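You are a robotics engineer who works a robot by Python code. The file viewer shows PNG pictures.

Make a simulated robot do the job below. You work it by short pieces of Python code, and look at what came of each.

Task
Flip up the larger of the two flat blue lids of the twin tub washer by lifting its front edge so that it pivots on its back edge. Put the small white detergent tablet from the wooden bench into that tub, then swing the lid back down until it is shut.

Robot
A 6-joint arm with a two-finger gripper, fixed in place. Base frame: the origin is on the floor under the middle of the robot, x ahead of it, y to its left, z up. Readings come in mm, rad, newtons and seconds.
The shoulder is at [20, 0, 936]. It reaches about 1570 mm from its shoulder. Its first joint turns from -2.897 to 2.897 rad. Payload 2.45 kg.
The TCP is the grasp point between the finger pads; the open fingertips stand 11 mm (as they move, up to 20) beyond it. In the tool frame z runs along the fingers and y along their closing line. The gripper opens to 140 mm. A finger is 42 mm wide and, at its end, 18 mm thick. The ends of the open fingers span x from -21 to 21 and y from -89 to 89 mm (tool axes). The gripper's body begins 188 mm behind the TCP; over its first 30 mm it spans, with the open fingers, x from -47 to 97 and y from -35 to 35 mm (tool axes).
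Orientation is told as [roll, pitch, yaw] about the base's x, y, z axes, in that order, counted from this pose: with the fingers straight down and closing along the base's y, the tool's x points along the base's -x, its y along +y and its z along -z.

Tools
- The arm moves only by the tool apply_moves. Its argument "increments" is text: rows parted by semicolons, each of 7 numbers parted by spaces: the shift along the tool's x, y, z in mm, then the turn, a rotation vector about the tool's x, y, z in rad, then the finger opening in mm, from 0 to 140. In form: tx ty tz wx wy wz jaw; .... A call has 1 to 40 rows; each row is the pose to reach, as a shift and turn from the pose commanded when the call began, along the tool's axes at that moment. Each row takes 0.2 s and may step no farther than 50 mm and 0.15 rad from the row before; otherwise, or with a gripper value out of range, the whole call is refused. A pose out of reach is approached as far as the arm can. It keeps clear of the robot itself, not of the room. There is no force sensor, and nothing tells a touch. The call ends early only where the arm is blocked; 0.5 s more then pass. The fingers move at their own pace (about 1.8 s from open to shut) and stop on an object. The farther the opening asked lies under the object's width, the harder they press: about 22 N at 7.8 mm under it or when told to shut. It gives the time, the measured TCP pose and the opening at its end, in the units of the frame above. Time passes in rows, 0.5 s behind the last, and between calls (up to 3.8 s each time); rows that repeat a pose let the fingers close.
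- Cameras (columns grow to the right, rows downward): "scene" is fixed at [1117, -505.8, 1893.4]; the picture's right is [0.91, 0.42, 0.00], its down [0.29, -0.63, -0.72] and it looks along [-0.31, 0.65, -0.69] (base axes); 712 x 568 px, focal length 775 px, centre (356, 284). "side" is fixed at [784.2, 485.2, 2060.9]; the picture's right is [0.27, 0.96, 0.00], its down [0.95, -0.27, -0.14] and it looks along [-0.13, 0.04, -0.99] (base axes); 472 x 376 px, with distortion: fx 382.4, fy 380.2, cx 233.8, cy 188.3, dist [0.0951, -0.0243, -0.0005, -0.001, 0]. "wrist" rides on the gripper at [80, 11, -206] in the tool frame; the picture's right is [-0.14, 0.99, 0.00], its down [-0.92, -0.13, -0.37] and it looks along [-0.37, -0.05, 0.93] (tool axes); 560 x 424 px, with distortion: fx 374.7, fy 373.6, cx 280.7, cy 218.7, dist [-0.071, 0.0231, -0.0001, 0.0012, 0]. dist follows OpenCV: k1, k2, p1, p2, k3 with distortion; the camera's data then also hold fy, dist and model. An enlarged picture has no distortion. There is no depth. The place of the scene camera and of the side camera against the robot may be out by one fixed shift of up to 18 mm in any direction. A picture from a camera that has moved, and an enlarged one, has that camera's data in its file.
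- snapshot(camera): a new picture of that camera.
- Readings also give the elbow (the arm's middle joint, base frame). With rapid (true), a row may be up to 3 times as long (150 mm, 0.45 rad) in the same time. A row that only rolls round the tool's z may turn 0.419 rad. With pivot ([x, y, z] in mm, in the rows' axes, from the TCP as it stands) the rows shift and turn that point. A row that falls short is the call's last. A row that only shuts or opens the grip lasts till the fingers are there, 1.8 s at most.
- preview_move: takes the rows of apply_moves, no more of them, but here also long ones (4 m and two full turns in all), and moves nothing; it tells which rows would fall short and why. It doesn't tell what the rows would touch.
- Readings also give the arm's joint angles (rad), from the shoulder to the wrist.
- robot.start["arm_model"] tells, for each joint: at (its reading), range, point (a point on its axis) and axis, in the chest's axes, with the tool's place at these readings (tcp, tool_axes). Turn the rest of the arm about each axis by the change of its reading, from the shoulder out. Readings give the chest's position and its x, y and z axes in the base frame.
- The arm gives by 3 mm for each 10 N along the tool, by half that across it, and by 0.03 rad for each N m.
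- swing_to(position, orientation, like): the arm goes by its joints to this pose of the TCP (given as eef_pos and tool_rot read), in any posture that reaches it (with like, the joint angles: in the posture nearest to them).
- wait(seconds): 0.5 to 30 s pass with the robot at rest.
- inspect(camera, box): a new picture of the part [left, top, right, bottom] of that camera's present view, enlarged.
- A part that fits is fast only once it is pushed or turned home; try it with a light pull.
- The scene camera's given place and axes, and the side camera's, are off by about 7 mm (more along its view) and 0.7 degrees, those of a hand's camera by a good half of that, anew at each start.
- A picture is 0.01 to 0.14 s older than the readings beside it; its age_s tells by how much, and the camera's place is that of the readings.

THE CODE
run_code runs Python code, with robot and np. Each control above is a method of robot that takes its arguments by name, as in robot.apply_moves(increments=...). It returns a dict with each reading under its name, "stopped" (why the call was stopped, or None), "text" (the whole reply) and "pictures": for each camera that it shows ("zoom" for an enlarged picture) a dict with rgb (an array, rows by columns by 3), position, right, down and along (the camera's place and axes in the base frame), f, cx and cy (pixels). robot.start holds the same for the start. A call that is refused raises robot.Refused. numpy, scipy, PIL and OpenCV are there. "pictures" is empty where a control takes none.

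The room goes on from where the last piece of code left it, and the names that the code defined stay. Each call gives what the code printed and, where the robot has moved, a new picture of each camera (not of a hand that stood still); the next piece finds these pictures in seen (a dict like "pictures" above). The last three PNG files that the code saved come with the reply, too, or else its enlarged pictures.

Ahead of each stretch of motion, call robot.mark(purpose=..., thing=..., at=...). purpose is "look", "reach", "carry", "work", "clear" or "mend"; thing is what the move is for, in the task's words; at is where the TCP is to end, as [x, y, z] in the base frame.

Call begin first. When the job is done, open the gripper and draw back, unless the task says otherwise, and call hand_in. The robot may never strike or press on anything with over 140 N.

Request:
begin()

```text
The code runs in /workdir/runs/start0.
time: 0.0
eef_pos: [691.6, 1.3, 1333.9]
tool_rot: [0.001, -0.001, -0.002]
finger_gap: 140.0
joint angles: [0.0, 0.103, 0.0, 1.504, 0.0, 1.532, 0.0]
elbow: [140.5, -1.2, 1628.8]
chest position: [-0.9, -0.4, 935.0]
chest axes: [[1.0, -0.0002, -0.0001], [0.0002, 1.0, 0.0], [0.0001, 0.0, 1.0]]
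at 0 s; pictures: scene, wrist, side
```

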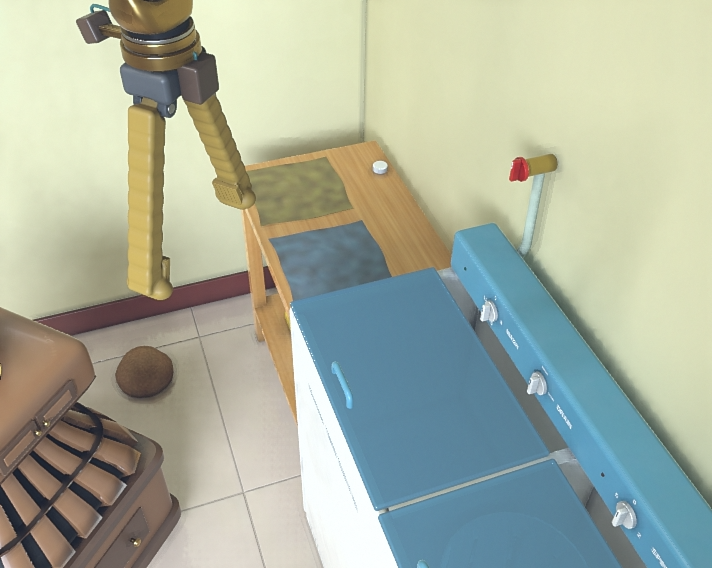

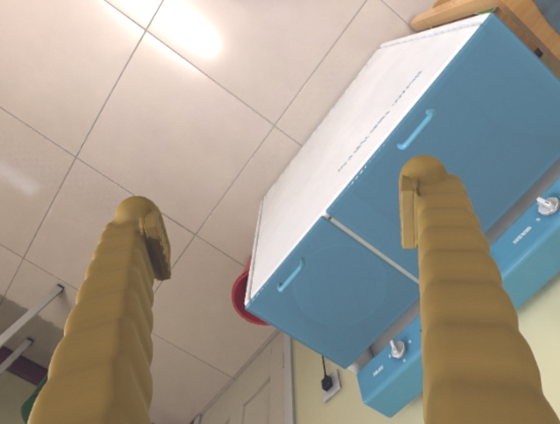

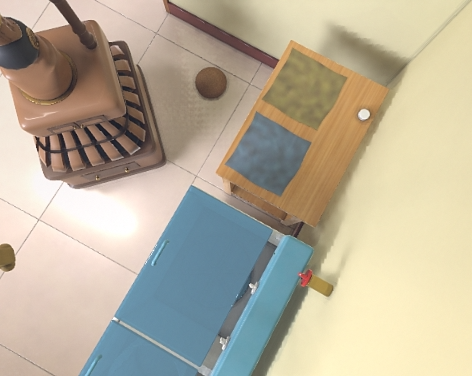

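```python
import numpy as np, json
from PIL import Image
s=robot.start
for k,v in s.items():
    if k!='pictures': print(k, v)
for k,p in s['pictures'].items():
    print(k,{a:(b if a!='rgb' else b.shape) for a,b in p.items()})
```

```text
stopped None
text time: 0.0
eef_pos: [691.6, 1.3, 1333.9]
tool_rot: [0.001, -0.001, -0.002]
finger_gap: 140.0
joint angles: [0.0, 0.103, 0.0, 1.504, 0.0, 1.532, 0.0]
elbow: [140.5, -1.2, 1628.8]
chest position: [-0.9, -0.4, 935.0]
chest axes: [[1.0, -0.0002, -0.0001], [0.0002, 1.0, 0.0], [0.0001, 0.0, 1.0]]
time 0.0
eef_pos [691.6, 1.3, 1333.9]
tool_rot [0.001, -0.001, -0.002]
finger_gap 140.0
joint angles [0.0, 0.103, 0.0, 1.504, 0.0, 1.532, 0.0]
elbow [140.5, -1.2, 1628.8]
chest position [-0.9, -0.4, 935.0]
chest axes [[1.0, -0.0002, -0.0001], [0.0002, 1.0, 0.0], [0.0001, 0.0, 1.0]]
arm_model {'at': [-0.00052, 0.10332, 0.0, 1.50447, 0.0007, 1.53292, 0.00052], 'range': [[-2.86234, 2.86234], [-1.46608, 2.05949], [0.0, 0.0], [0.03491, 2.56563], [-2.86234, 2.86234], [-2.00713, 2.00713], [-3.00197, 3.00197]], 'point': [[19.9, 0.0, -216.9], [19.9, 0.0, 0.3], [41.6, 0.0, 209.1], [139.9, 0.0, 691.6], [317.6, 0.1, 733.1], [691.3, 0.3, 719.3], [691.4, 0.3, 649.3]], 'axis': [[0.0001, 0.0, -1.0], [-0.0005, 1.0, 0.0], [0.0, 0.0, 0.0], [-0.0005, 1.0, 0.0], [0.9993, 0.0005, -0.0369], [-0.0005, 1.0, 0.0007], [0.0009, 0.0007, -1.0]], 'slides': [False, False, False, False, False, False, False], 'tcp': [691.6, 0.5, 399.3], 'tool_axes': [[-1.0, 0.0001, -0.0009], [0.0001, 1.0, 0.0007], [0.0009, 0.0007, -1.0]]}
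scene {'position': array([1117. , -505.8, 1893.4]), 'right': array([0.9054, 0.4245, 0.    ]), 'down': array([ 0.2949, -0.6291, -0.7193]), 'along': array([-0.3053,  0.6512, -0.6948]), 'f': 775.3, 'cx': 356.0, 'cy': 284.0, 'age_s': 0.075, 'rgb': (568, 712, 3)}
wrist {'position': array([ 611.3,   11. , 1540.6]), 'right': array([ 1.397e-01,  9.902e-01, -5.000e-04]), 'down': array([ 0.9205, -0.1297,  0.3684]), 'along': array([ 0.3647, -0.0519, -0.9296]), 'f': 374.7, 'cx': 280.7, 'cy': 218.7, 'fy': 373.6, 'dist': array([-0.071 ,  0.0231, -0.0001,  0.0012,  0.    ]), 'model': 'radial', 'age_s': 0.019, 'rgb': (424, 560, 3)}
side {'position': array([ 784.2,  485.2, 2060.9]), 'right': array([0.2741, 0.9617, 0.    ]), 'down': array([ 0.9523, -0.2714, -0.1396]), 'along': array([-0.1342,  0.0383, -0.9902]), 'f': 382.4, 'cx': 233.8, 'cy': 188.3, 'fy': 380.2, 'dist': array([ 0.0951, -0.0243, -0.0005, -0.001 ,  0.    ]), 'model': 'radial', 'age_s': 0.131, 'rgb': (376, 472, 3)}
at 0 s; pictures: none, as the robot has not moved
```

```python
import cv2
def save(p,name):
    Image.fromarray(p['rgb']).save(name)
Z={}
def zoom(cam,box,name):
    r=robot.inspect(camera=cam,box=box)
    p=r['pictures']['zoom']; Z[name]=p; save(p,name+'.png')
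    print(name,{a:(b if a!='rgb' else b.shape) for a,b in p.items()})
    return p
zoom('scene',[270,240,630,530],'s_lid')
zoom('scene',[290,335,410,430],'s_handle')
zoom('scene',[335,130,425,202],'s_tab')
```

```text
s_lid {'position': array([1117. , -505.8, 1893.4]), 'right': array([0.9054, 0.4245, 0.    ]), 'down': array([ 0.2949, -0.6291, -0.7193]), 'along': array([-0.3053,  0.6512, -0.6948]), 'f': 1518.5, 'cx': 171.9, 'cy': 86.2, 'age_s': 0.075, 'rgb': (568, 712, 3)}
s_handle {'position': array([1117. , -505.8, 1893.4]), 'right': array([0.9054, 0.4245, 0.    ]), 'down': array([ 0.2949, -0.6291, -0.7193]), 'along': array([-0.3053,  0.6512, -0.6948]), 'f': 4600.0, 'cx': 391.6, 'cy': -300.4, 'age_s': 0.075, 'rgb': (568, 712, 3)}
s_tab {'position': array([1117. , -505.8, 1893.4]), 'right': array([0.9054, 0.4245, 0.    ]), 'down': array([ 0.2949, -0.6291, -0.7193]), 'along': array([-0.3053,  0.6512, -0.6948]), 'f': 6116.1, 'cx': 166.7, 'cy': 1214.9, 'age_s': 0.075, 'rgb': (568, 712, 3)}
at 0 s; pictures: s_lid.png, s_handle.png, s_tab.png
```

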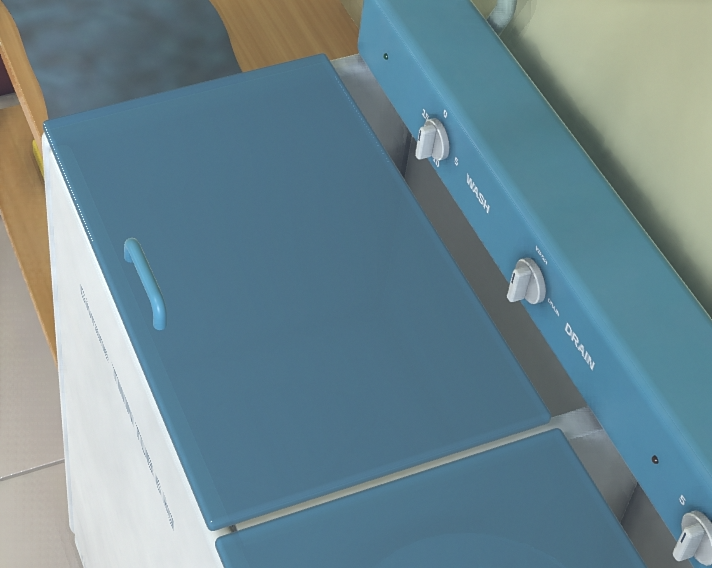

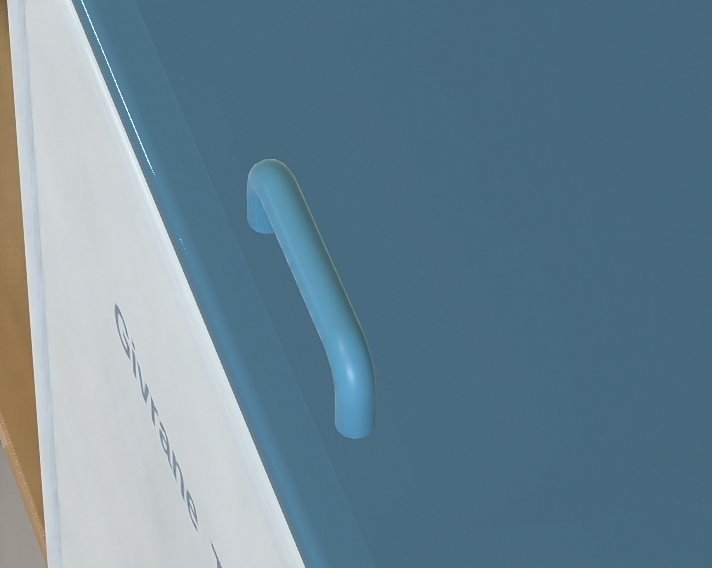

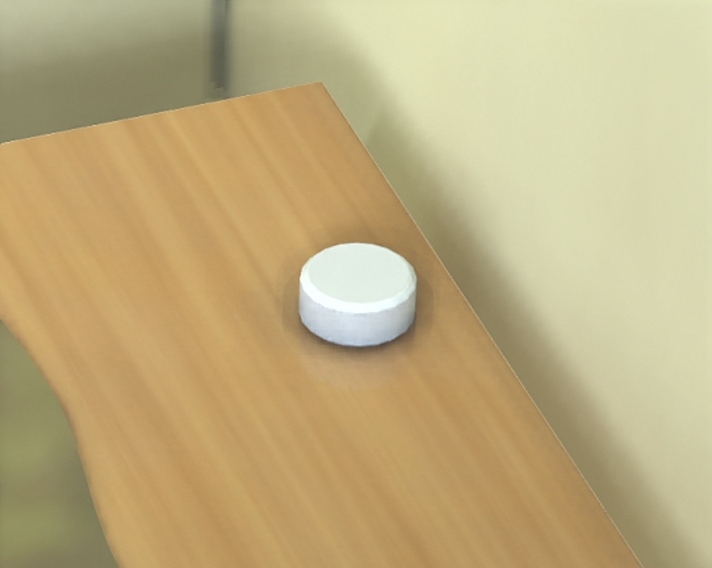

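```python
zoom('side',[100,175,340,376],'d_lid')
zoom('side',[325,85,405,149],'d_tab')
zoom('wrist',[310,0,560,300],'w_lid')
```

```text
d_lid {'position': array([ 784.2,  485.2, 2060.9]), 'right': array([0.2741, 0.9617, 0.    ]), 'down': array([ 0.9523, -0.2714, -0.1396]), 'along': array([-0.1342,  0.0383, -0.9902]), 'f': 725.5, 'cx': 261.2, 'cy': 25.3, 'age_s': 0.131, 'rgb': (376, 472, 3)}
d_tab {'position': array([ 784.2,  485.2, 2060.9]), 'right': array([0.2741, 0.9617, 0.    ]), 'down': array([ 0.9523, -0.2714, -0.1396]), 'along': array([-0.1342,  0.0383, -0.9902]), 'f': 2252.9, 'cx': -525.6, 'cy': 604.9, 'age_s': 0.131, 'rgb': (376, 472, 3)}
w_lid {'position': array([ 611.3,   11. , 1540.6]), 'right': array([ 1.397e-01,  9.902e-01, -5.000e-04]), 'down': array([ 0.9205, -0.1297,  0.3684]), 'along': array([ 0.3647, -0.0519, -0.9296]), 'f': 500.7, 'cx': 145.9, 'cy': 307.0, 'age_s': 0.019, 'rgb': (420, 560, 3)}
at 0 s; pictures: d_lid.png, d_tab.png, w_lid.png
```

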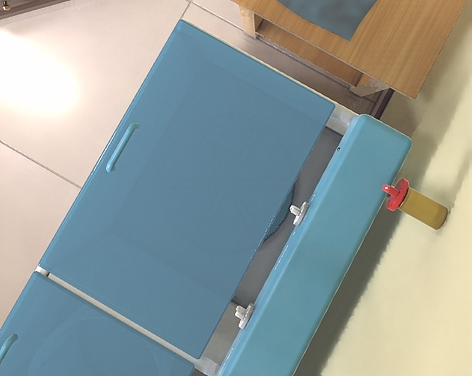

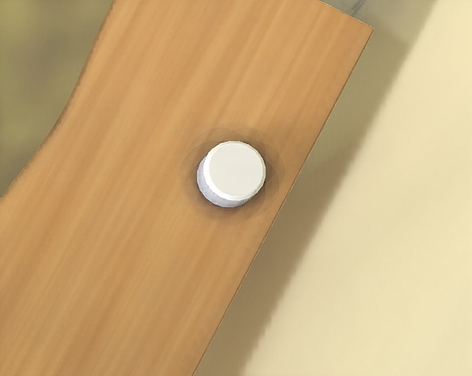

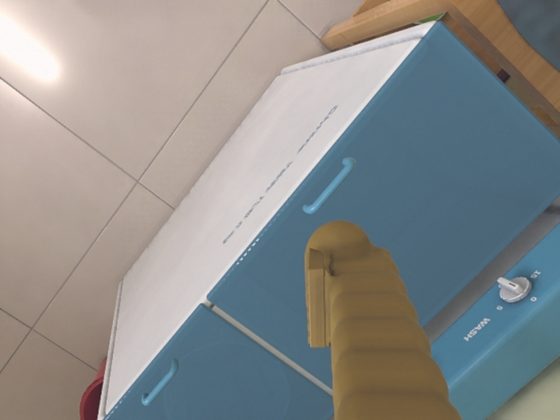

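```python
def ray(p,u,v):
    if 'dist' in p:
        K=np.array([[p['f'],0,p['cx']],[0,p.get('fy',p['f']),p['cy']],[0,0,1]])
        x,y=cv2.undistortPoints(np.array([[[u,v]]],float),K,np.array(p['dist'])).ravel()
    else:
        x,y=(u-p['cx'])/p['f'],(v-p['cy'])/p['f']
    d=p['along']+x*p['right']+y*p['down']
    return np.array(p['position'],float),d/np.linalg.norm(d)
def tri(*obs):
    A=np.zeros((3,3));b=np.zeros(3);R=[]
    for p,u,v in obs:
        o,d=ray(p,u,v);M=np.eye(3)-np.outer(d,d);A+=M;b+=M@o;R.append((o,M))
    X=np.linalg.solve(A,b)
    return X.round(1),[round(float(np.linalg.norm(M@(X-o))),1) for o,M in R]
def onz(p,u,v,z):
    o,d=ray(p,u,v);return (o+d*(z-o[2])/d[2]).round(1)
def proj(p,X):
    d=np.array(X,float)-p['position'];x=d@p['right']/(d@p['along']);y=d@p['down']/(d@p['along'])
    if 'dist' in p:
        k1,k2,p1,p2,k3=p['dist'];r2=x*x+y*y;s=1+k1*r2+k2*r2*r2
        x,y=x*s+2*p1*x*y+p2*(r2+2*x*x),y*s+p1*(r2+2*y*y)+2*p2*x*y
    return np.array([p['cx']+p['f']*x,p['cy']+p.get('fy',p['f'])*y])
sl,dl,wl=Z['s_lid'],Z['d_lid'],Z['w_lid']
print('FL',tri((sl,44,121),(dl,181,19),(wl,438,21)))
print('FR',tri((sl,212,531),(dl,39,264),(wl,207,298)))
print('BL',tri((sl,325,54),(dl,335,104)))
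print('BR',tri((sl,551,419),(dl,199,360)))
print('hL',tri((sl,130,259),(dl,137,127),(wl,350,163)))
print('hR',tri((sl,160,327),(dl,110,169),(wl,311,210)))
print('tab',tri((Z['s_tab'],358,274),(Z['d_tab'],235,169)))
print('bench corner',tri((Z['s_tab'],322,82),(Z['d_tab'],373,29)))
print('knob',tri((sl,423,140),(dl,294,210),(wl,508,284)))
S0=robot.start['pictures']
print('tap',tri((S0['scene'],517,169),(dl,393,193)))
```

```text
FL (array([560.2, 397.9, 818.6]), [8.5, 8.4, 6.3])
FR (array([892.5,  66.4, 815.6]), [8.2, 7.0, 1.5])
BL (array([774.6, 615. , 818.8]), [6.3, 6.3])
BR (array([1107.5,  282.4,  814.4]), [9.7, 9.7])
hL (array([718.1, 279.8, 823.9]), [10.3, 8.7, 1.8])
hR (array([774.8, 221.4, 828. ]), [9.2, 6.6, 3.3])
tab (array([ 453.3, 1079.5,  678.3]), [7.0, 7.0])
bench corner (array([ 384.5, 1203.4,  661.5]), [6.7, 6.7])
knob (array([917. , 496.8, 860. ]), [8.1, 9.0, 3.4])
tap (array([ 905.4,  624.5, 1097.7]), [7.0, 7.0])
at 0 s; pictures: none, as the robot has not moved
```

```python
zoom('scene',[100,160,280,310],'s_fing')
zoom('scene',[40,0,400,310],'s_grip')
zoom('wrist',[60,130,480,330],'w_fing')
```

```text
s_fing {'position': array([1117. , -505.8, 1893.4]), 'right': array([0.9054, 0.4245, 0.    ]), 'down': array([ 0.2949, -0.6291, -0.7193]), 'along': array([-0.3053,  0.6512, -0.6948]), 'f': 2935.7, 'cx': 984.6, 'cy': 469.5, 'age_s': 0.075, 'rgb': (568, 712, 3)}
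s_grip {'position': array([1117. , -505.8, 1893.4]), 'right': array([0.9054, 0.4245, 0.    ]), 'down': array([ 0.2949, -0.6291, -0.7193]), 'along': array([-0.3053,  0.6512, -0.6948]), 'f': 1420.5, 'cx': 605.2, 'cy': 520.4, 'age_s': 0.075, 'rgb': (568, 712, 3)}
w_fing {'position': array([ 611.3,   11. , 1540.6]), 'right': array([ 1.397e-01,  9.902e-01, -5.000e-04]), 'down': array([ 0.9205, -0.1297,  0.3684]), 'along': array([ 0.3647, -0.0519, -0.9296]), 'f': 486.3, 'cx': 295.4, 'cy': 194.6, 'age_s': 0.019, 'rgb': (420, 560, 3)}
at 0 s; pictures: s_fing.png, s_grip.png, w_fing.png
```

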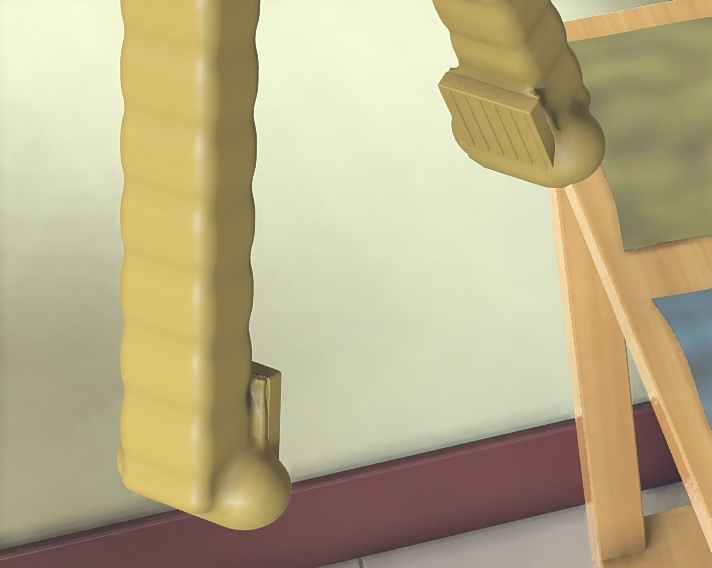

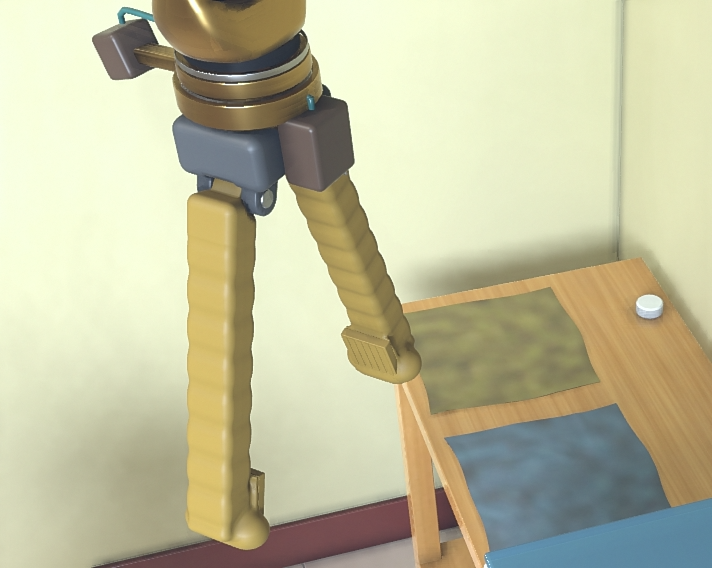

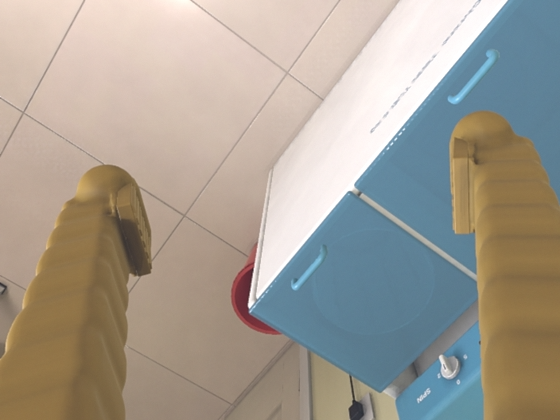

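```python
zoom('wrist',[370,95,463,165],'w_handle')
zoom('side',[120,222,198,285],'d_handle')
zoom('scene',[500,400,620,495],'s_BR')
```

```text
w_handle {'position': array([ 611.3,   11. , 1540.6]), 'right': array([ 1.397e-01,  9.902e-01, -5.000e-04]), 'down': array([ 0.9205, -0.1297,  0.3684]), 'along': array([ 0.3647, -0.0519, -0.9296]), 'f': 2167.6, 'cx': -517.9, 'cy': 733.0, 'age_s': 0.019, 'rgb': (420, 560, 3)}
d_handle {'position': array([ 784.2,  485.2, 2060.9]), 'right': array([0.2741, 0.9617, 0.    ]), 'down': array([ 0.9523, -0.2714, -0.1396]), 'along': array([-0.1342,  0.0383, -0.9902]), 'f': 2284.0, 'cx': 678.6, 'cy': -200.8, 'age_s': 0.131, 'rgb': (376, 472, 3)}
s_BR {'position': array([1117. , -505.8, 1893.4]), 'right': array([0.9054, 0.4245, 0.    ]), 'down': array([ 0.2949, -0.6291, -0.7193]), 'along': array([-0.3053,  0.6512, -0.6948]), 'f': 4600.0, 'cx': -854.4, 'cy': -686.1, 'age_s': 0.075, 'rgb': (568, 712, 3)}
at 0 s; pictures: w_handle.png, d_handle.png, s_BR.png
```

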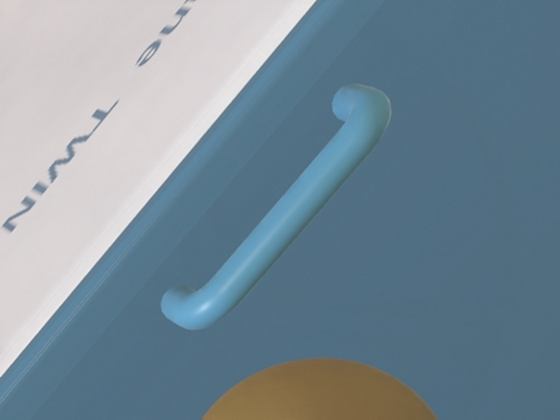

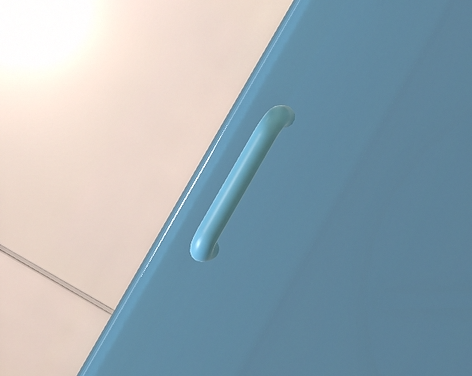

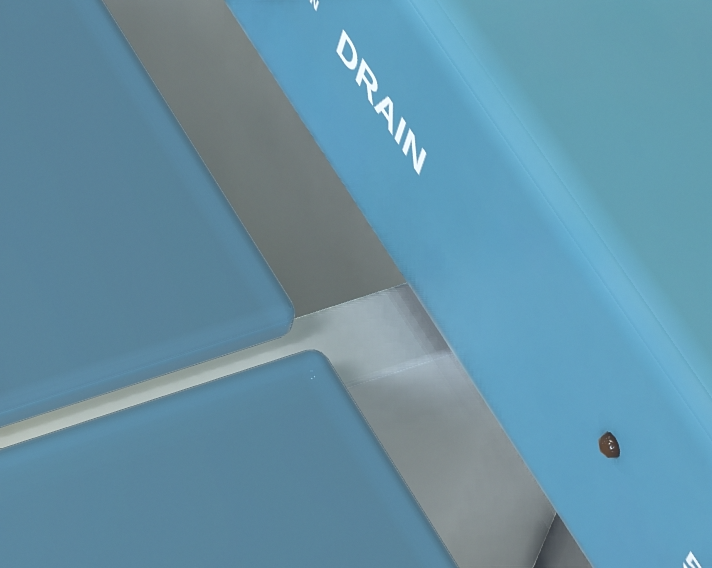

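```python
zoom('scene',[330,465,450,560],'s_FR')
zoom('scene',[400,225,520,320],'s_BL')
zoom('wrist',[285,180,378,250],'w_FR')
```

```text
s_FR {'position': array([1117. , -505.8, 1893.4]), 'right': array([0.9054, 0.4245, 0.    ]), 'down': array([ 0.2949, -0.6291, -0.7193]), 'along': array([-0.3053,  0.6512, -0.6948]), 'f': 4600.0, 'cx': 154.3, 'cy': -1071.8, 'age_s': 0.075, 'rgb': (568, 712, 3)}
s_BL {'position': array([1117. , -505.8, 1893.4]), 'right': array([0.9054, 0.4245, 0.    ]), 'down': array([ 0.2949, -0.6291, -0.7193]), 'along': array([-0.3053,  0.6512, -0.6948]), 'f': 4600.0, 'cx': -261.1, 'cy': 352.2, 'age_s': 0.075, 'rgb': (568, 712, 3)}
w_FR {'position': array([ 611.3,   11. , 1540.6]), 'right': array([ 1.397e-01,  9.902e-01, -5.000e-04]), 'down': array([ 0.9205, -0.1297,  0.3684]), 'along': array([ 0.3647, -0.0519, -0.9296]), 'f': 2232.5, 'cx': -24.2, 'cy': 232.2, 'age_s': 0.019, 'rgb': (420, 560, 3)}
at 0 s; pictures: s_FR.png, s_BL.png, w_FR.png
```

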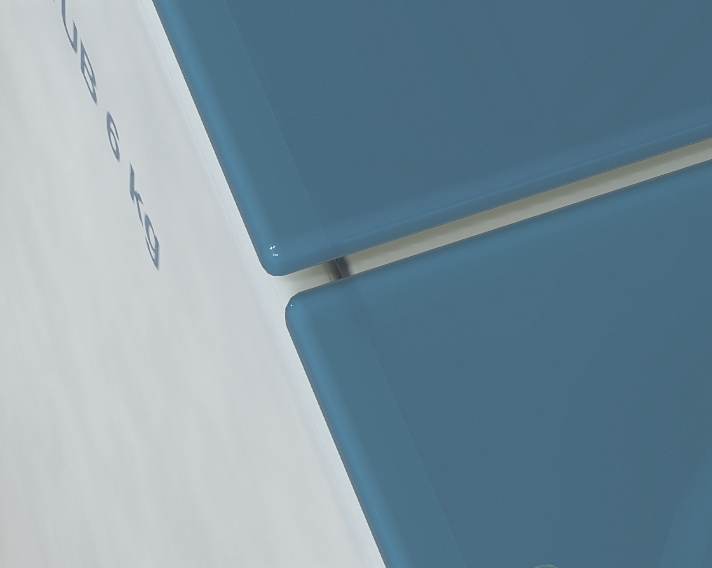

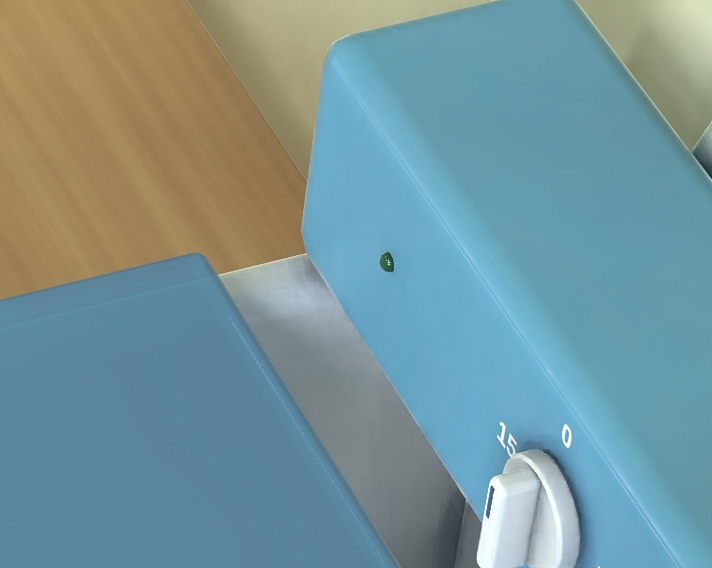

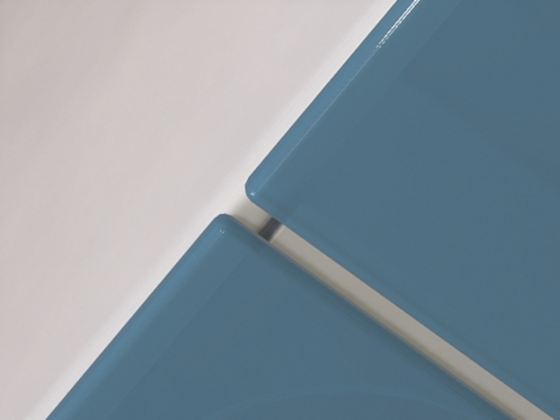

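```python
from scipy.optimize import least_squares
sh,wh,dh=Z['s_handle'],Z['w_handle'],Z['d_handle']
print(tri((sh,262,221),(wh,349,103),(dh,284,117)), tri((sh,354,423),(wh,178,304),(dh,208,250)))
feet={'s':((262,221),(354,423)),'w':((349,103),(178,304)),'d':((284,117),(208,250))}
def handle_pts(A,B,h,rb):
    e=(B-A);L=np.linalg.norm(e);e=e/L;z=np.array([0,0,1.]);P=[]
    for t in np.linspace(0,h-rb,5):P.append(A+z*t)
    for a in np.linspace(0,np.pi/2,8):P.append(A+z*(h-rb)+e*rb*(1-np.cos(a))+z*rb*np.sin(a))
    for t in np.linspace(rb,L-rb,20):P.append(A+z*h+e*t)
    for a in np.linspace(np.pi/2,0,8):P.append(B+z*(h-rb)-e*rb*(1-np.cos(a))+z*rb*np.sin(a))
    for t in np.linspace(h-rb,0,5):P.append(B+z*t)
    return P
ims=[]
for k,p in (('s',sh),('w',wh),('d',dh)):
    A=onz(p,*feet[k][0],817);B=onz(p,*feet[k][1],817);print(k,A,B,np.linalg.norm(A-B))
    im=p['rgb'].copy()
    for h,c in ((20,(255,0,0)),(24,(255,255,0)),(28,(0,255,0))):
        q=np.array([proj(p,X) for X in handle_pts(A,B,h,11)])
        cv2.polylines(im,[(q*16).astype(np.int32)],False,c,1,cv2.LINE_AA,4)
    Image.fromarray(im).resize((im.shape[1]*3//2,im.shape[0]*3//2)).save('o_%s.png'%k)
```

```text
(array([716.4, 277.7, 823.4]), [9.0, 2.6, 8.9]) (array([773.2, 221.6, 824.2]), [8.6, 2.2, 8.7])
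s [704.7 281.7 817. ] [762.2 225.4 817. ] 80.47322536098574
w [718.1 277.5 817. ] [775.4 221.5 817. ] 80.12047179092242
d [723.8 281.2 817. ] [780.9 224.4 817. ] 80.53974174281912
at 0 s; pictures: o_s.png, o_w.png, o_d.png
```

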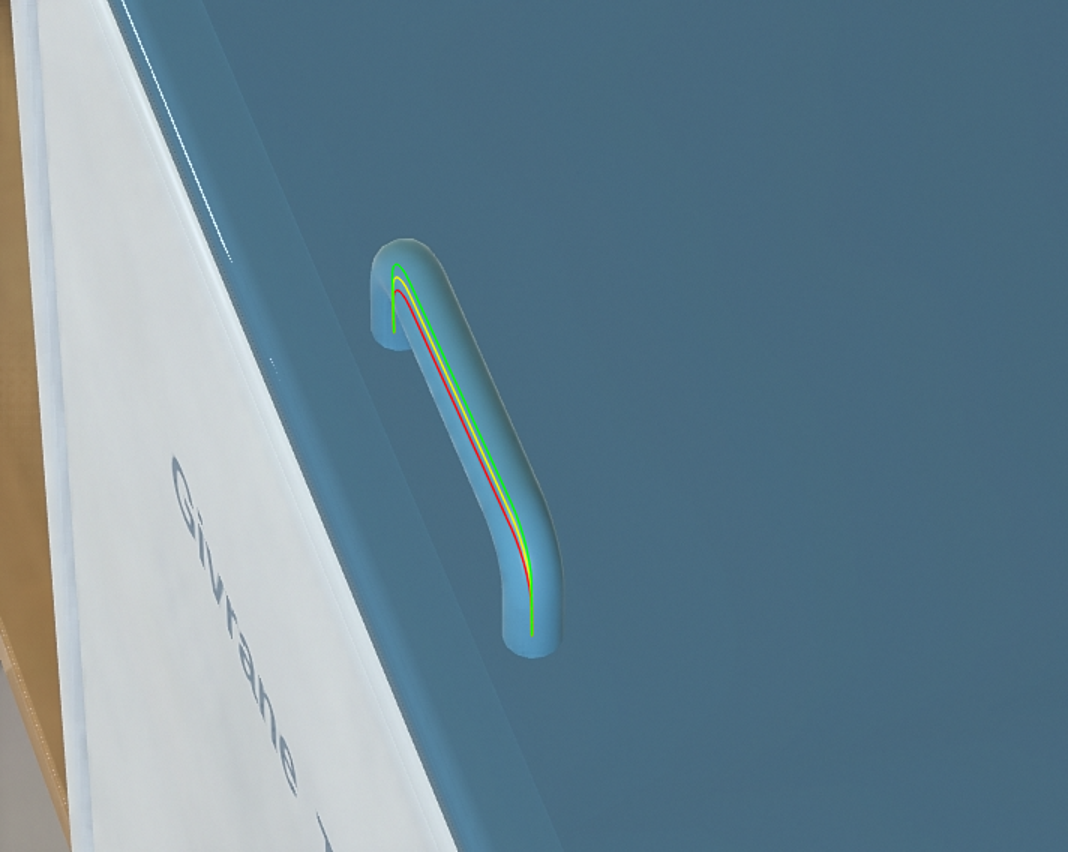

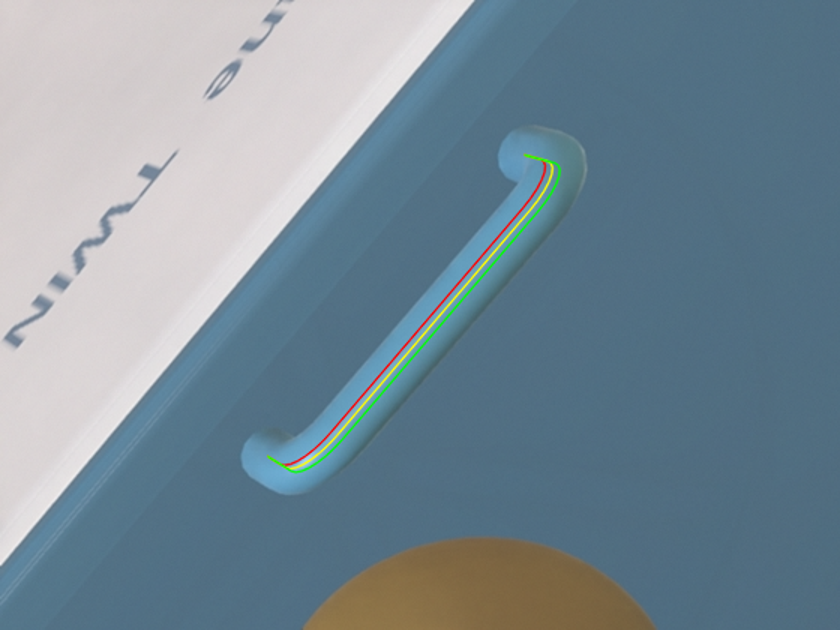

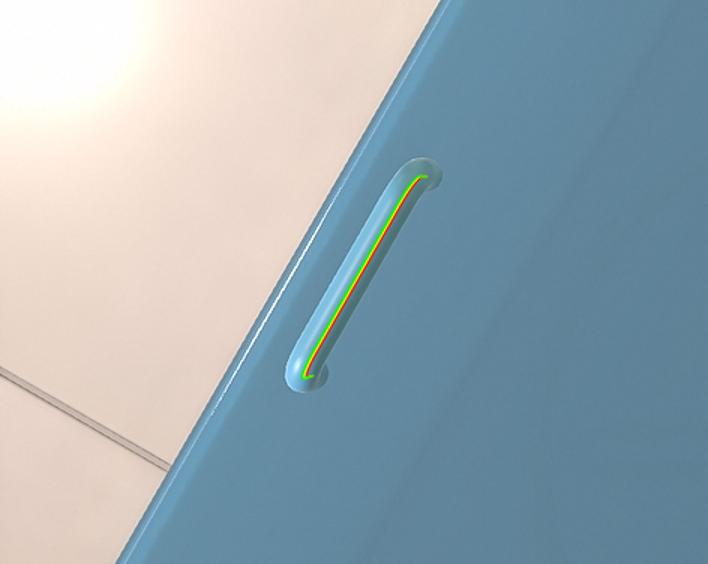

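```python
zoom('scene',[470,135,590,230],'s_tap')
zoom('side',[265,225,355,305],'d_tap')
zoom('wrist',[270,300,435,424],'w_wall')
```

```text
s_tap {'position': array([1117. , -505.8, 1893.4]), 'right': array([0.9054, 0.4245, 0.    ]), 'down': array([ 0.2949, -0.6291, -0.7193]), 'along': array([-0.3053,  0.6512, -0.6948]), 'f': 4600.0, 'cx': -676.4, 'cy': 886.2, 'age_s': 0.075, 'rgb': (568, 712, 3)}
d_tap {'position': array([ 784.2,  485.2, 2060.9]), 'right': array([0.2741, 0.9617, 0.    ]), 'down': array([ 0.9523, -0.2714, -0.1396]), 'along': array([-0.1342,  0.0383, -0.9902]), 'f': 1804.1, 'cx': -120.7, 'cy': -172.8, 'age_s': 0.131, 'rgb': (376, 472, 3)}
w_wall {'position': array([ 611.3,   11. , 1540.6]), 'right': array([ 1.397e-01,  9.902e-01, -5.000e-04]), 'down': array([ 0.9205, -0.1297,  0.3684]), 'along': array([ 0.3647, -0.0519, -0.9296]), 'f': 1209.1, 'cx': 41.8, 'cy': -264.2, 'age_s': 0.019, 'rgb': (420, 560, 3)}
at 0 s; pictures: s_tap.png, d_tap.png, w_wall.png
```

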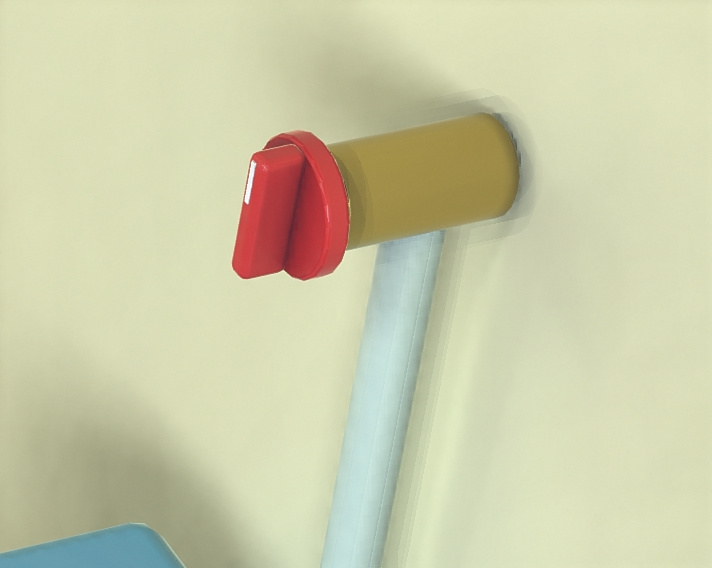

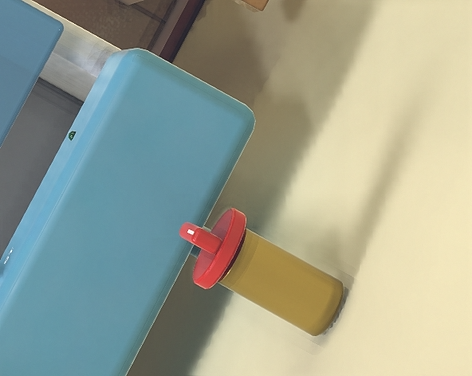

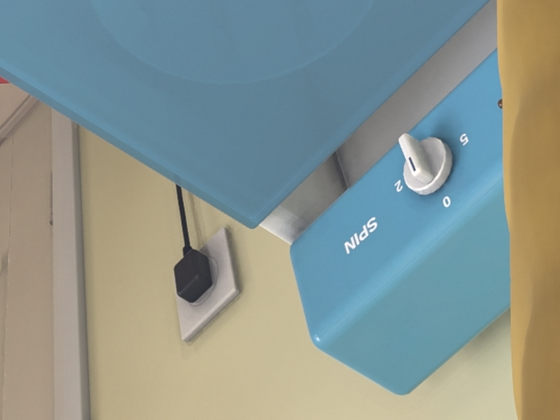

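```python
zoom('scene',[150,290,330,520],'s_floor')
zoom('side',[0,110,240,376],'d_floor')
zoom('wrist',[40,0,400,280],'w_floor')
```

```text
s_floor {'position': array([1117. , -505.8, 1893.4]), 'right': array([0.9054, 0.4245, 0.    ]), 'down': array([ 0.2949, -0.6291, -0.7193]), 'along': array([-0.3053,  0.6512, -0.6948]), 'f': 1914.6, 'cx': 642.5, 'cy': -14.8, 'age_s': 0.075, 'rgb': (568, 712, 3)}
d_floor {'position': array([ 784.2,  485.2, 2060.9]), 'right': array([0.2741, 0.9617, 0.    ]), 'down': array([ 0.9523, -0.2714, -0.1396]), 'along': array([-0.1342,  0.0383, -0.9902]), 'f': 546.1, 'cx': 334.1, 'cy': 111.9, 'age_s': 0.131, 'rgb': (376, 472, 3)}
w_floor {'position': array([ 611.3,   11. , 1540.6]), 'right': array([ 1.397e-01,  9.902e-01, -5.000e-04]), 'down': array([ 0.9205, -0.1297,  0.3684]), 'along': array([ 0.3647, -0.0519, -0.9296]), 'f': 537.3, 'cx': 373.0, 'cy': 329.1, 'age_s': 0.019, 'rgb': (420, 560, 3)}
at 0 s; pictures: s_floor.png, d_floor.png, w_floor.png
```

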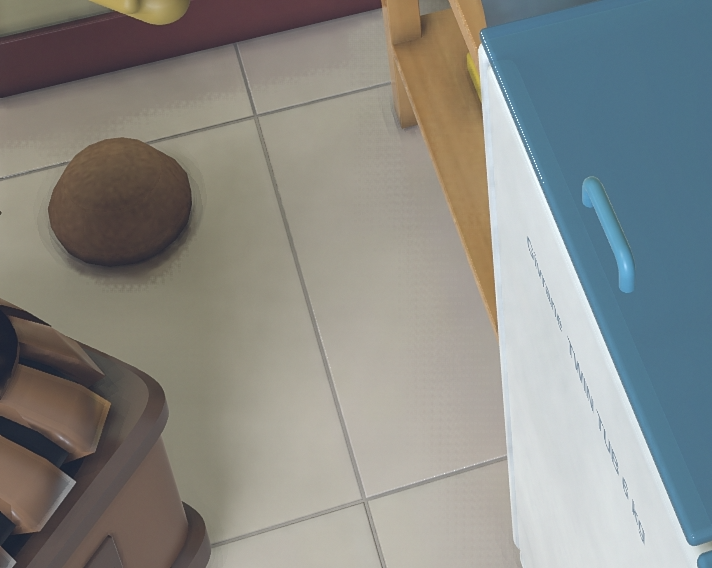

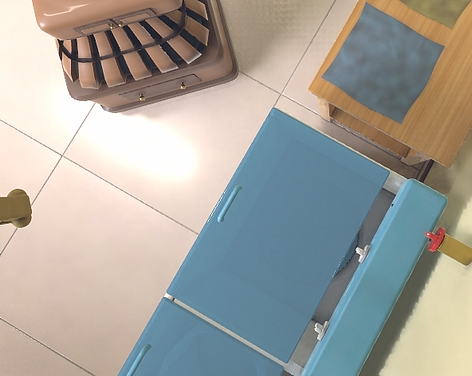

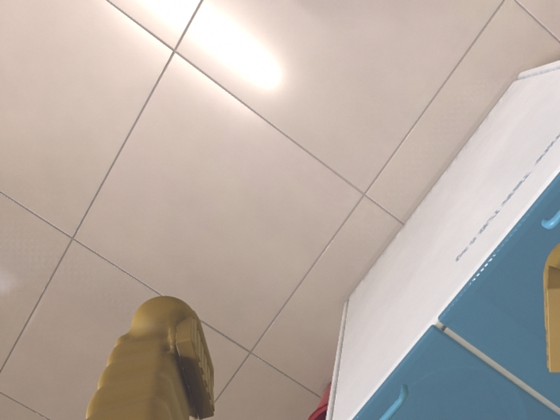

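```python
from scipy.spatial.transform import Rotation as Rot
for n,uv in (('s_floor',(256,115)),('s_floor',(364,499)),('d_floor',(280,94)),('d_floor',(62,155)),('w_floor',(174,50)),('w_floor',(364,194)),('w_floor',(72,238)),('w_floor',(250,352))):
    print(n,uv,onz(Z[n],*uv,0))
zoom('side',[0,222,78,285],'d_fing')
zoom('side',[90,290,168,353],'d_FR')
zoom('side',[150,160,228,223],'d_FL')
```

```text
s_floor (256, 115) [-74.9 825.6  -0. ]
s_floor (364, 499) [353.8 391.2   0. ]
d_floor (280, 94) [381.5 384.7   0. ]
d_floor (62, 155) [ 381.5 -466.4    0. ]
w_floor (174, 50) [ 384.2 -471.8    0. ]
w_floor (364, 194) [808.6 -43.1   0. ]
w_floor (72, 238) [ 813.8 -897.1    0. ]
w_floor (250, 352) [1238.4 -468.     0. ]
d_fing {'position': array([ 784.2,  485.2, 2060.9]), 'right': array([0.2741, 0.9617, 0.    ]), 'down': array([ 0.9523, -0.2714, -0.1396]), 'along': array([-0.1342,  0.0383, -0.9902]), 'f': 2304.3, 'cx': 1377.7, 'cy': -198.2, 'age_s': 0.131, 'rgb': (376, 472, 3)}
d_FR {'position': array([ 784.2,  485.2, 2060.9]), 'right': array([0.2741, 0.9617, 0.    ]), 'down': array([ 0.9523, -0.2714, -0.1396]), 'along': array([-0.1342,  0.0383, -0.9902]), 'f': 2313.0, 'cx': 857.6, 'cy': -607.4, 'age_s': 0.131, 'rgb': (376, 472, 3)}
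d_FL {'position': array([ 784.2,  485.2, 2060.9]), 'right': array([0.2741, 0.9617, 0.    ]), 'down': array([ 0.9523, -0.2714, -0.1396]), 'along': array([-0.1342,  0.0383, -0.9902]), 'f': 2272.6, 'cx': 500.8, 'cy': 169.0, 'age_s': 0.131, 'rgb': (376, 472, 3)}
at 0 s; pictures: d_fing.png, d_FR.png, d_FL.png
```

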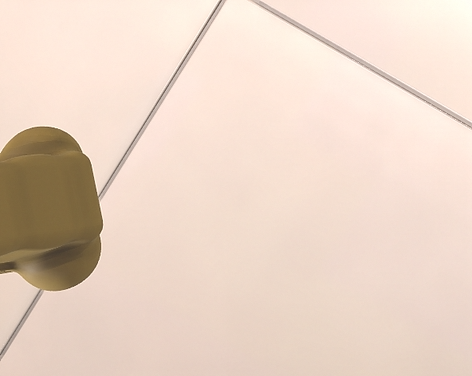

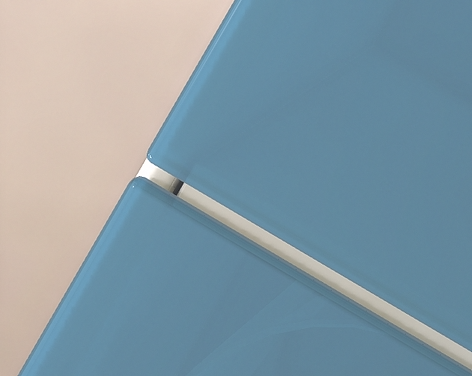

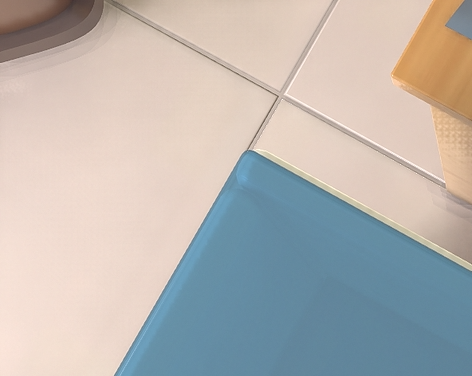

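```python
def camname(p):
    if np.allclose(p['position'],S0['scene']['position']):return 's'
    if np.allclose(p['position'],S0['side']['position']):return 'd'
    return 'w'
def corr(p,c):
    # c: 6-vector in the camera's own axes (mm, rad)
    A=np.array([p['right'],p['down'],p['along']]).T
    U,_,Vt=np.linalg.svd(A);A=U@Vt
    B=A@Rot.from_rotvec(c[3:6]).as_matrix()
    q=dict(p);q['position']=p['position']+A@c[:3];q['right'],q['down'],q['along']=B.T
    return q
OBS={
 'hL':[('s_handle',265,219.5),('w_handle',350,104),('d_handle',284,117)],
 'hR':[('s_handle',354.5,423),('w_handle',177.5,304),('d_handle',208,250)],
 'sq':[('s_FR',341,268),('w_FR',270,230),('d_FR',178,187)],
 'green':[('s_BL',387,262),('d_tap',72,135)],
 'mark':[('s_tap',250,182),('d_tap',190,232)],
 'tapbase':[('s_tap',497,162),('d_tap',328,307)],
 'tab':[('s_tab',358,274),('d_tab',235,169)],
 'bench':[('s_tab',322,82),('d_tab',373,29)],
 'brown':[('s_BR',609,445),('w_wall',501,103)],
 'f1':[('s_floor',364,499),('d_FL',281,95)],
 'f2':[('d_floor',62,155),('w_floor',174,50)],
 'f3':[('w_floor',364,194)],'f0':[('s_floor',256,115)],
 'tipN':[('s_fing',248,485)],
 'tipF':[('s_fing',563,146),('d_fing',58,250)],
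}
def bundle(OBS,extra,x0pts=None,ex0=[]):
    names=list(OBS);X0=[]
    for n in names:
        o=[(Z[a],u,v) for a,u,v in OBS[n]]
        X0.append(tri(*o)[0] if len(o)>1 else onz(*o[0],0 if n[0]=='f' else 1332))
    def unpack(x):
        return {'s':x[:6],'d':x[6:12],'w':x[12:18]},dict(zip(names,x[18:18+3*len(names)].reshape(-1,3))),x[18+3*len(names):]
    def res(x):
        C,P,E=unpack(x);r=[]
        for k,sp,sr in (('s',8,.008),('d',8,.008),('w',2.5,.005)):
            r+=list(C[k][:3]/sp)+list(C[k][3:]/sr)
        for n in names:
            for a,u,v in OBS[n]:
                p=Z[a];sg=max(1.0,p['f']/2000)*(3 if n in('tapbase','tipN','tipF') else 1)
                r+=list((proj(corr(p,C[camname(p)]),P[n])-(u,v))/sg)
        r+=extra(P,E,C)
        return np.array(r)
    x0=np.r_[np.zeros(18),np.ravel(X0),ex0]
    s=least_squares(res,x0,x_scale=np.r_[[1,1,1,.001,.001,.001]*3,np.ones(len(x0)-18)])
    cov=np.linalg.inv(s.jac.T@s.jac);sd=np.sqrt(np.diag(cov))
    return unpack(s.x),unpack(sd),s
def extra(P,E,C):
    r=[P[k][2]/1. for k in('f0','f1','f2','f3')]
    r+=[(P['hL'][2]-P['hR'][2])/.3]
    r+=list((P['f1']-P['f0']-(P['f3']-P['f1']))[:2]/1.5)
    a=P['f3']-P['f1'];b=P['f2']-P['f3'];r+=[(a[0]+b[1])/1.5,(a[1]-b[0])/1.5]
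    r+=list((P['tipN']-(705.6,-78.7,1332))/3)+list((P['tipF']-(705.6,81.3,1332))/3)
    return r
(C,P,E),(sC,sP,_),sol=bundle(OBS,extra)
print(sol.cost,np.abs(sol.fun).max())
for k in C:print(k,C[k].round(4))
for k in P:print(k,P[k].round(1),sP[k].round(1))
def cz(n):
    p=Z[n] if isinstance(n,str) else n
    return corr(p,C[camname(p)])
zl=P['hL'][2]
for n,uv in (('d_FL',(247,149)),('d_FR',(145,159)),('d_lid',(335,104)),('d_lid',(199,360)),('s_BL',(202,252)),('s_BR',(297,321)),('s_lid',(44,121))):
    print(n,onz(cz(n),*uv,zl-2))
```

```text
12.050002846682547 1.5188706843108724
s [ 1.7814e+00  5.6176e+00 -4.5847e+00 -2.0000e-03  5.2000e-03 -1.1900e-02]
d [-7.8850e-01 -3.3363e+00  4.3671e+00 -3.0000e-04 -2.2000e-03  2.9000e-03]
w [ 1.2647e+00  1.6215e+00  2.2964e+00  3.1000e-03 -9.0000e-04  8.0000e-04]
hL [719.  278.6 814.5] [2.9 2.9 2.5]
hR [775.9 222.  814.5] [2.9 2.8 2.5]
sq [913.  74. 805.] [3.  2.8 2.7]
green [848.4 594.6 854.1] [3.5 3.6 3.1]
mark [ 898.4  616.2 1103.2] [3.1 3.6 3.1]
tapbase [ 957.2  675.8 1091. ] [3.5 4.2 4.3]
tab [ 455.6 1080.8  669.1] [5.3 5.  4.1]
bench [ 386.7 1205.   652.1] [5.8 5.5 4.6]
brown [1196.9  250.   850.7] [3.5 3.4 3.3]
f1 [379.2 385.4  -0. ] [5.7 5.2 1. ]
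f2 [ 379.  -469.8    0. ] [5.8 5.6 1. ]
f3 [806.5 -42.4  -0. ] [5.2 5.2 1. ]
f0 [-47.7 813.5  -0. ] [7.1 6.4 1. ]
tipN [ 703.6  -80.1 1332.4] [2.3 2.3 2.6]
tipF [ 703.9   82.1 1334.7] [2.  2.  2.1]
d_FL [561.4 398.9 812.5]
d_FR [895.   63.9 812.5]
d_lid [776.2 614.3 812.5]
d_lid [1111.5  281.5  812.5]
s_BL [778.6 615.6 812.5]
s_BR [1113.   279.3  812.5]
s_lid [563.  399.2 812.5]
at 0 s; pictures: none, as the robot has not moved
```

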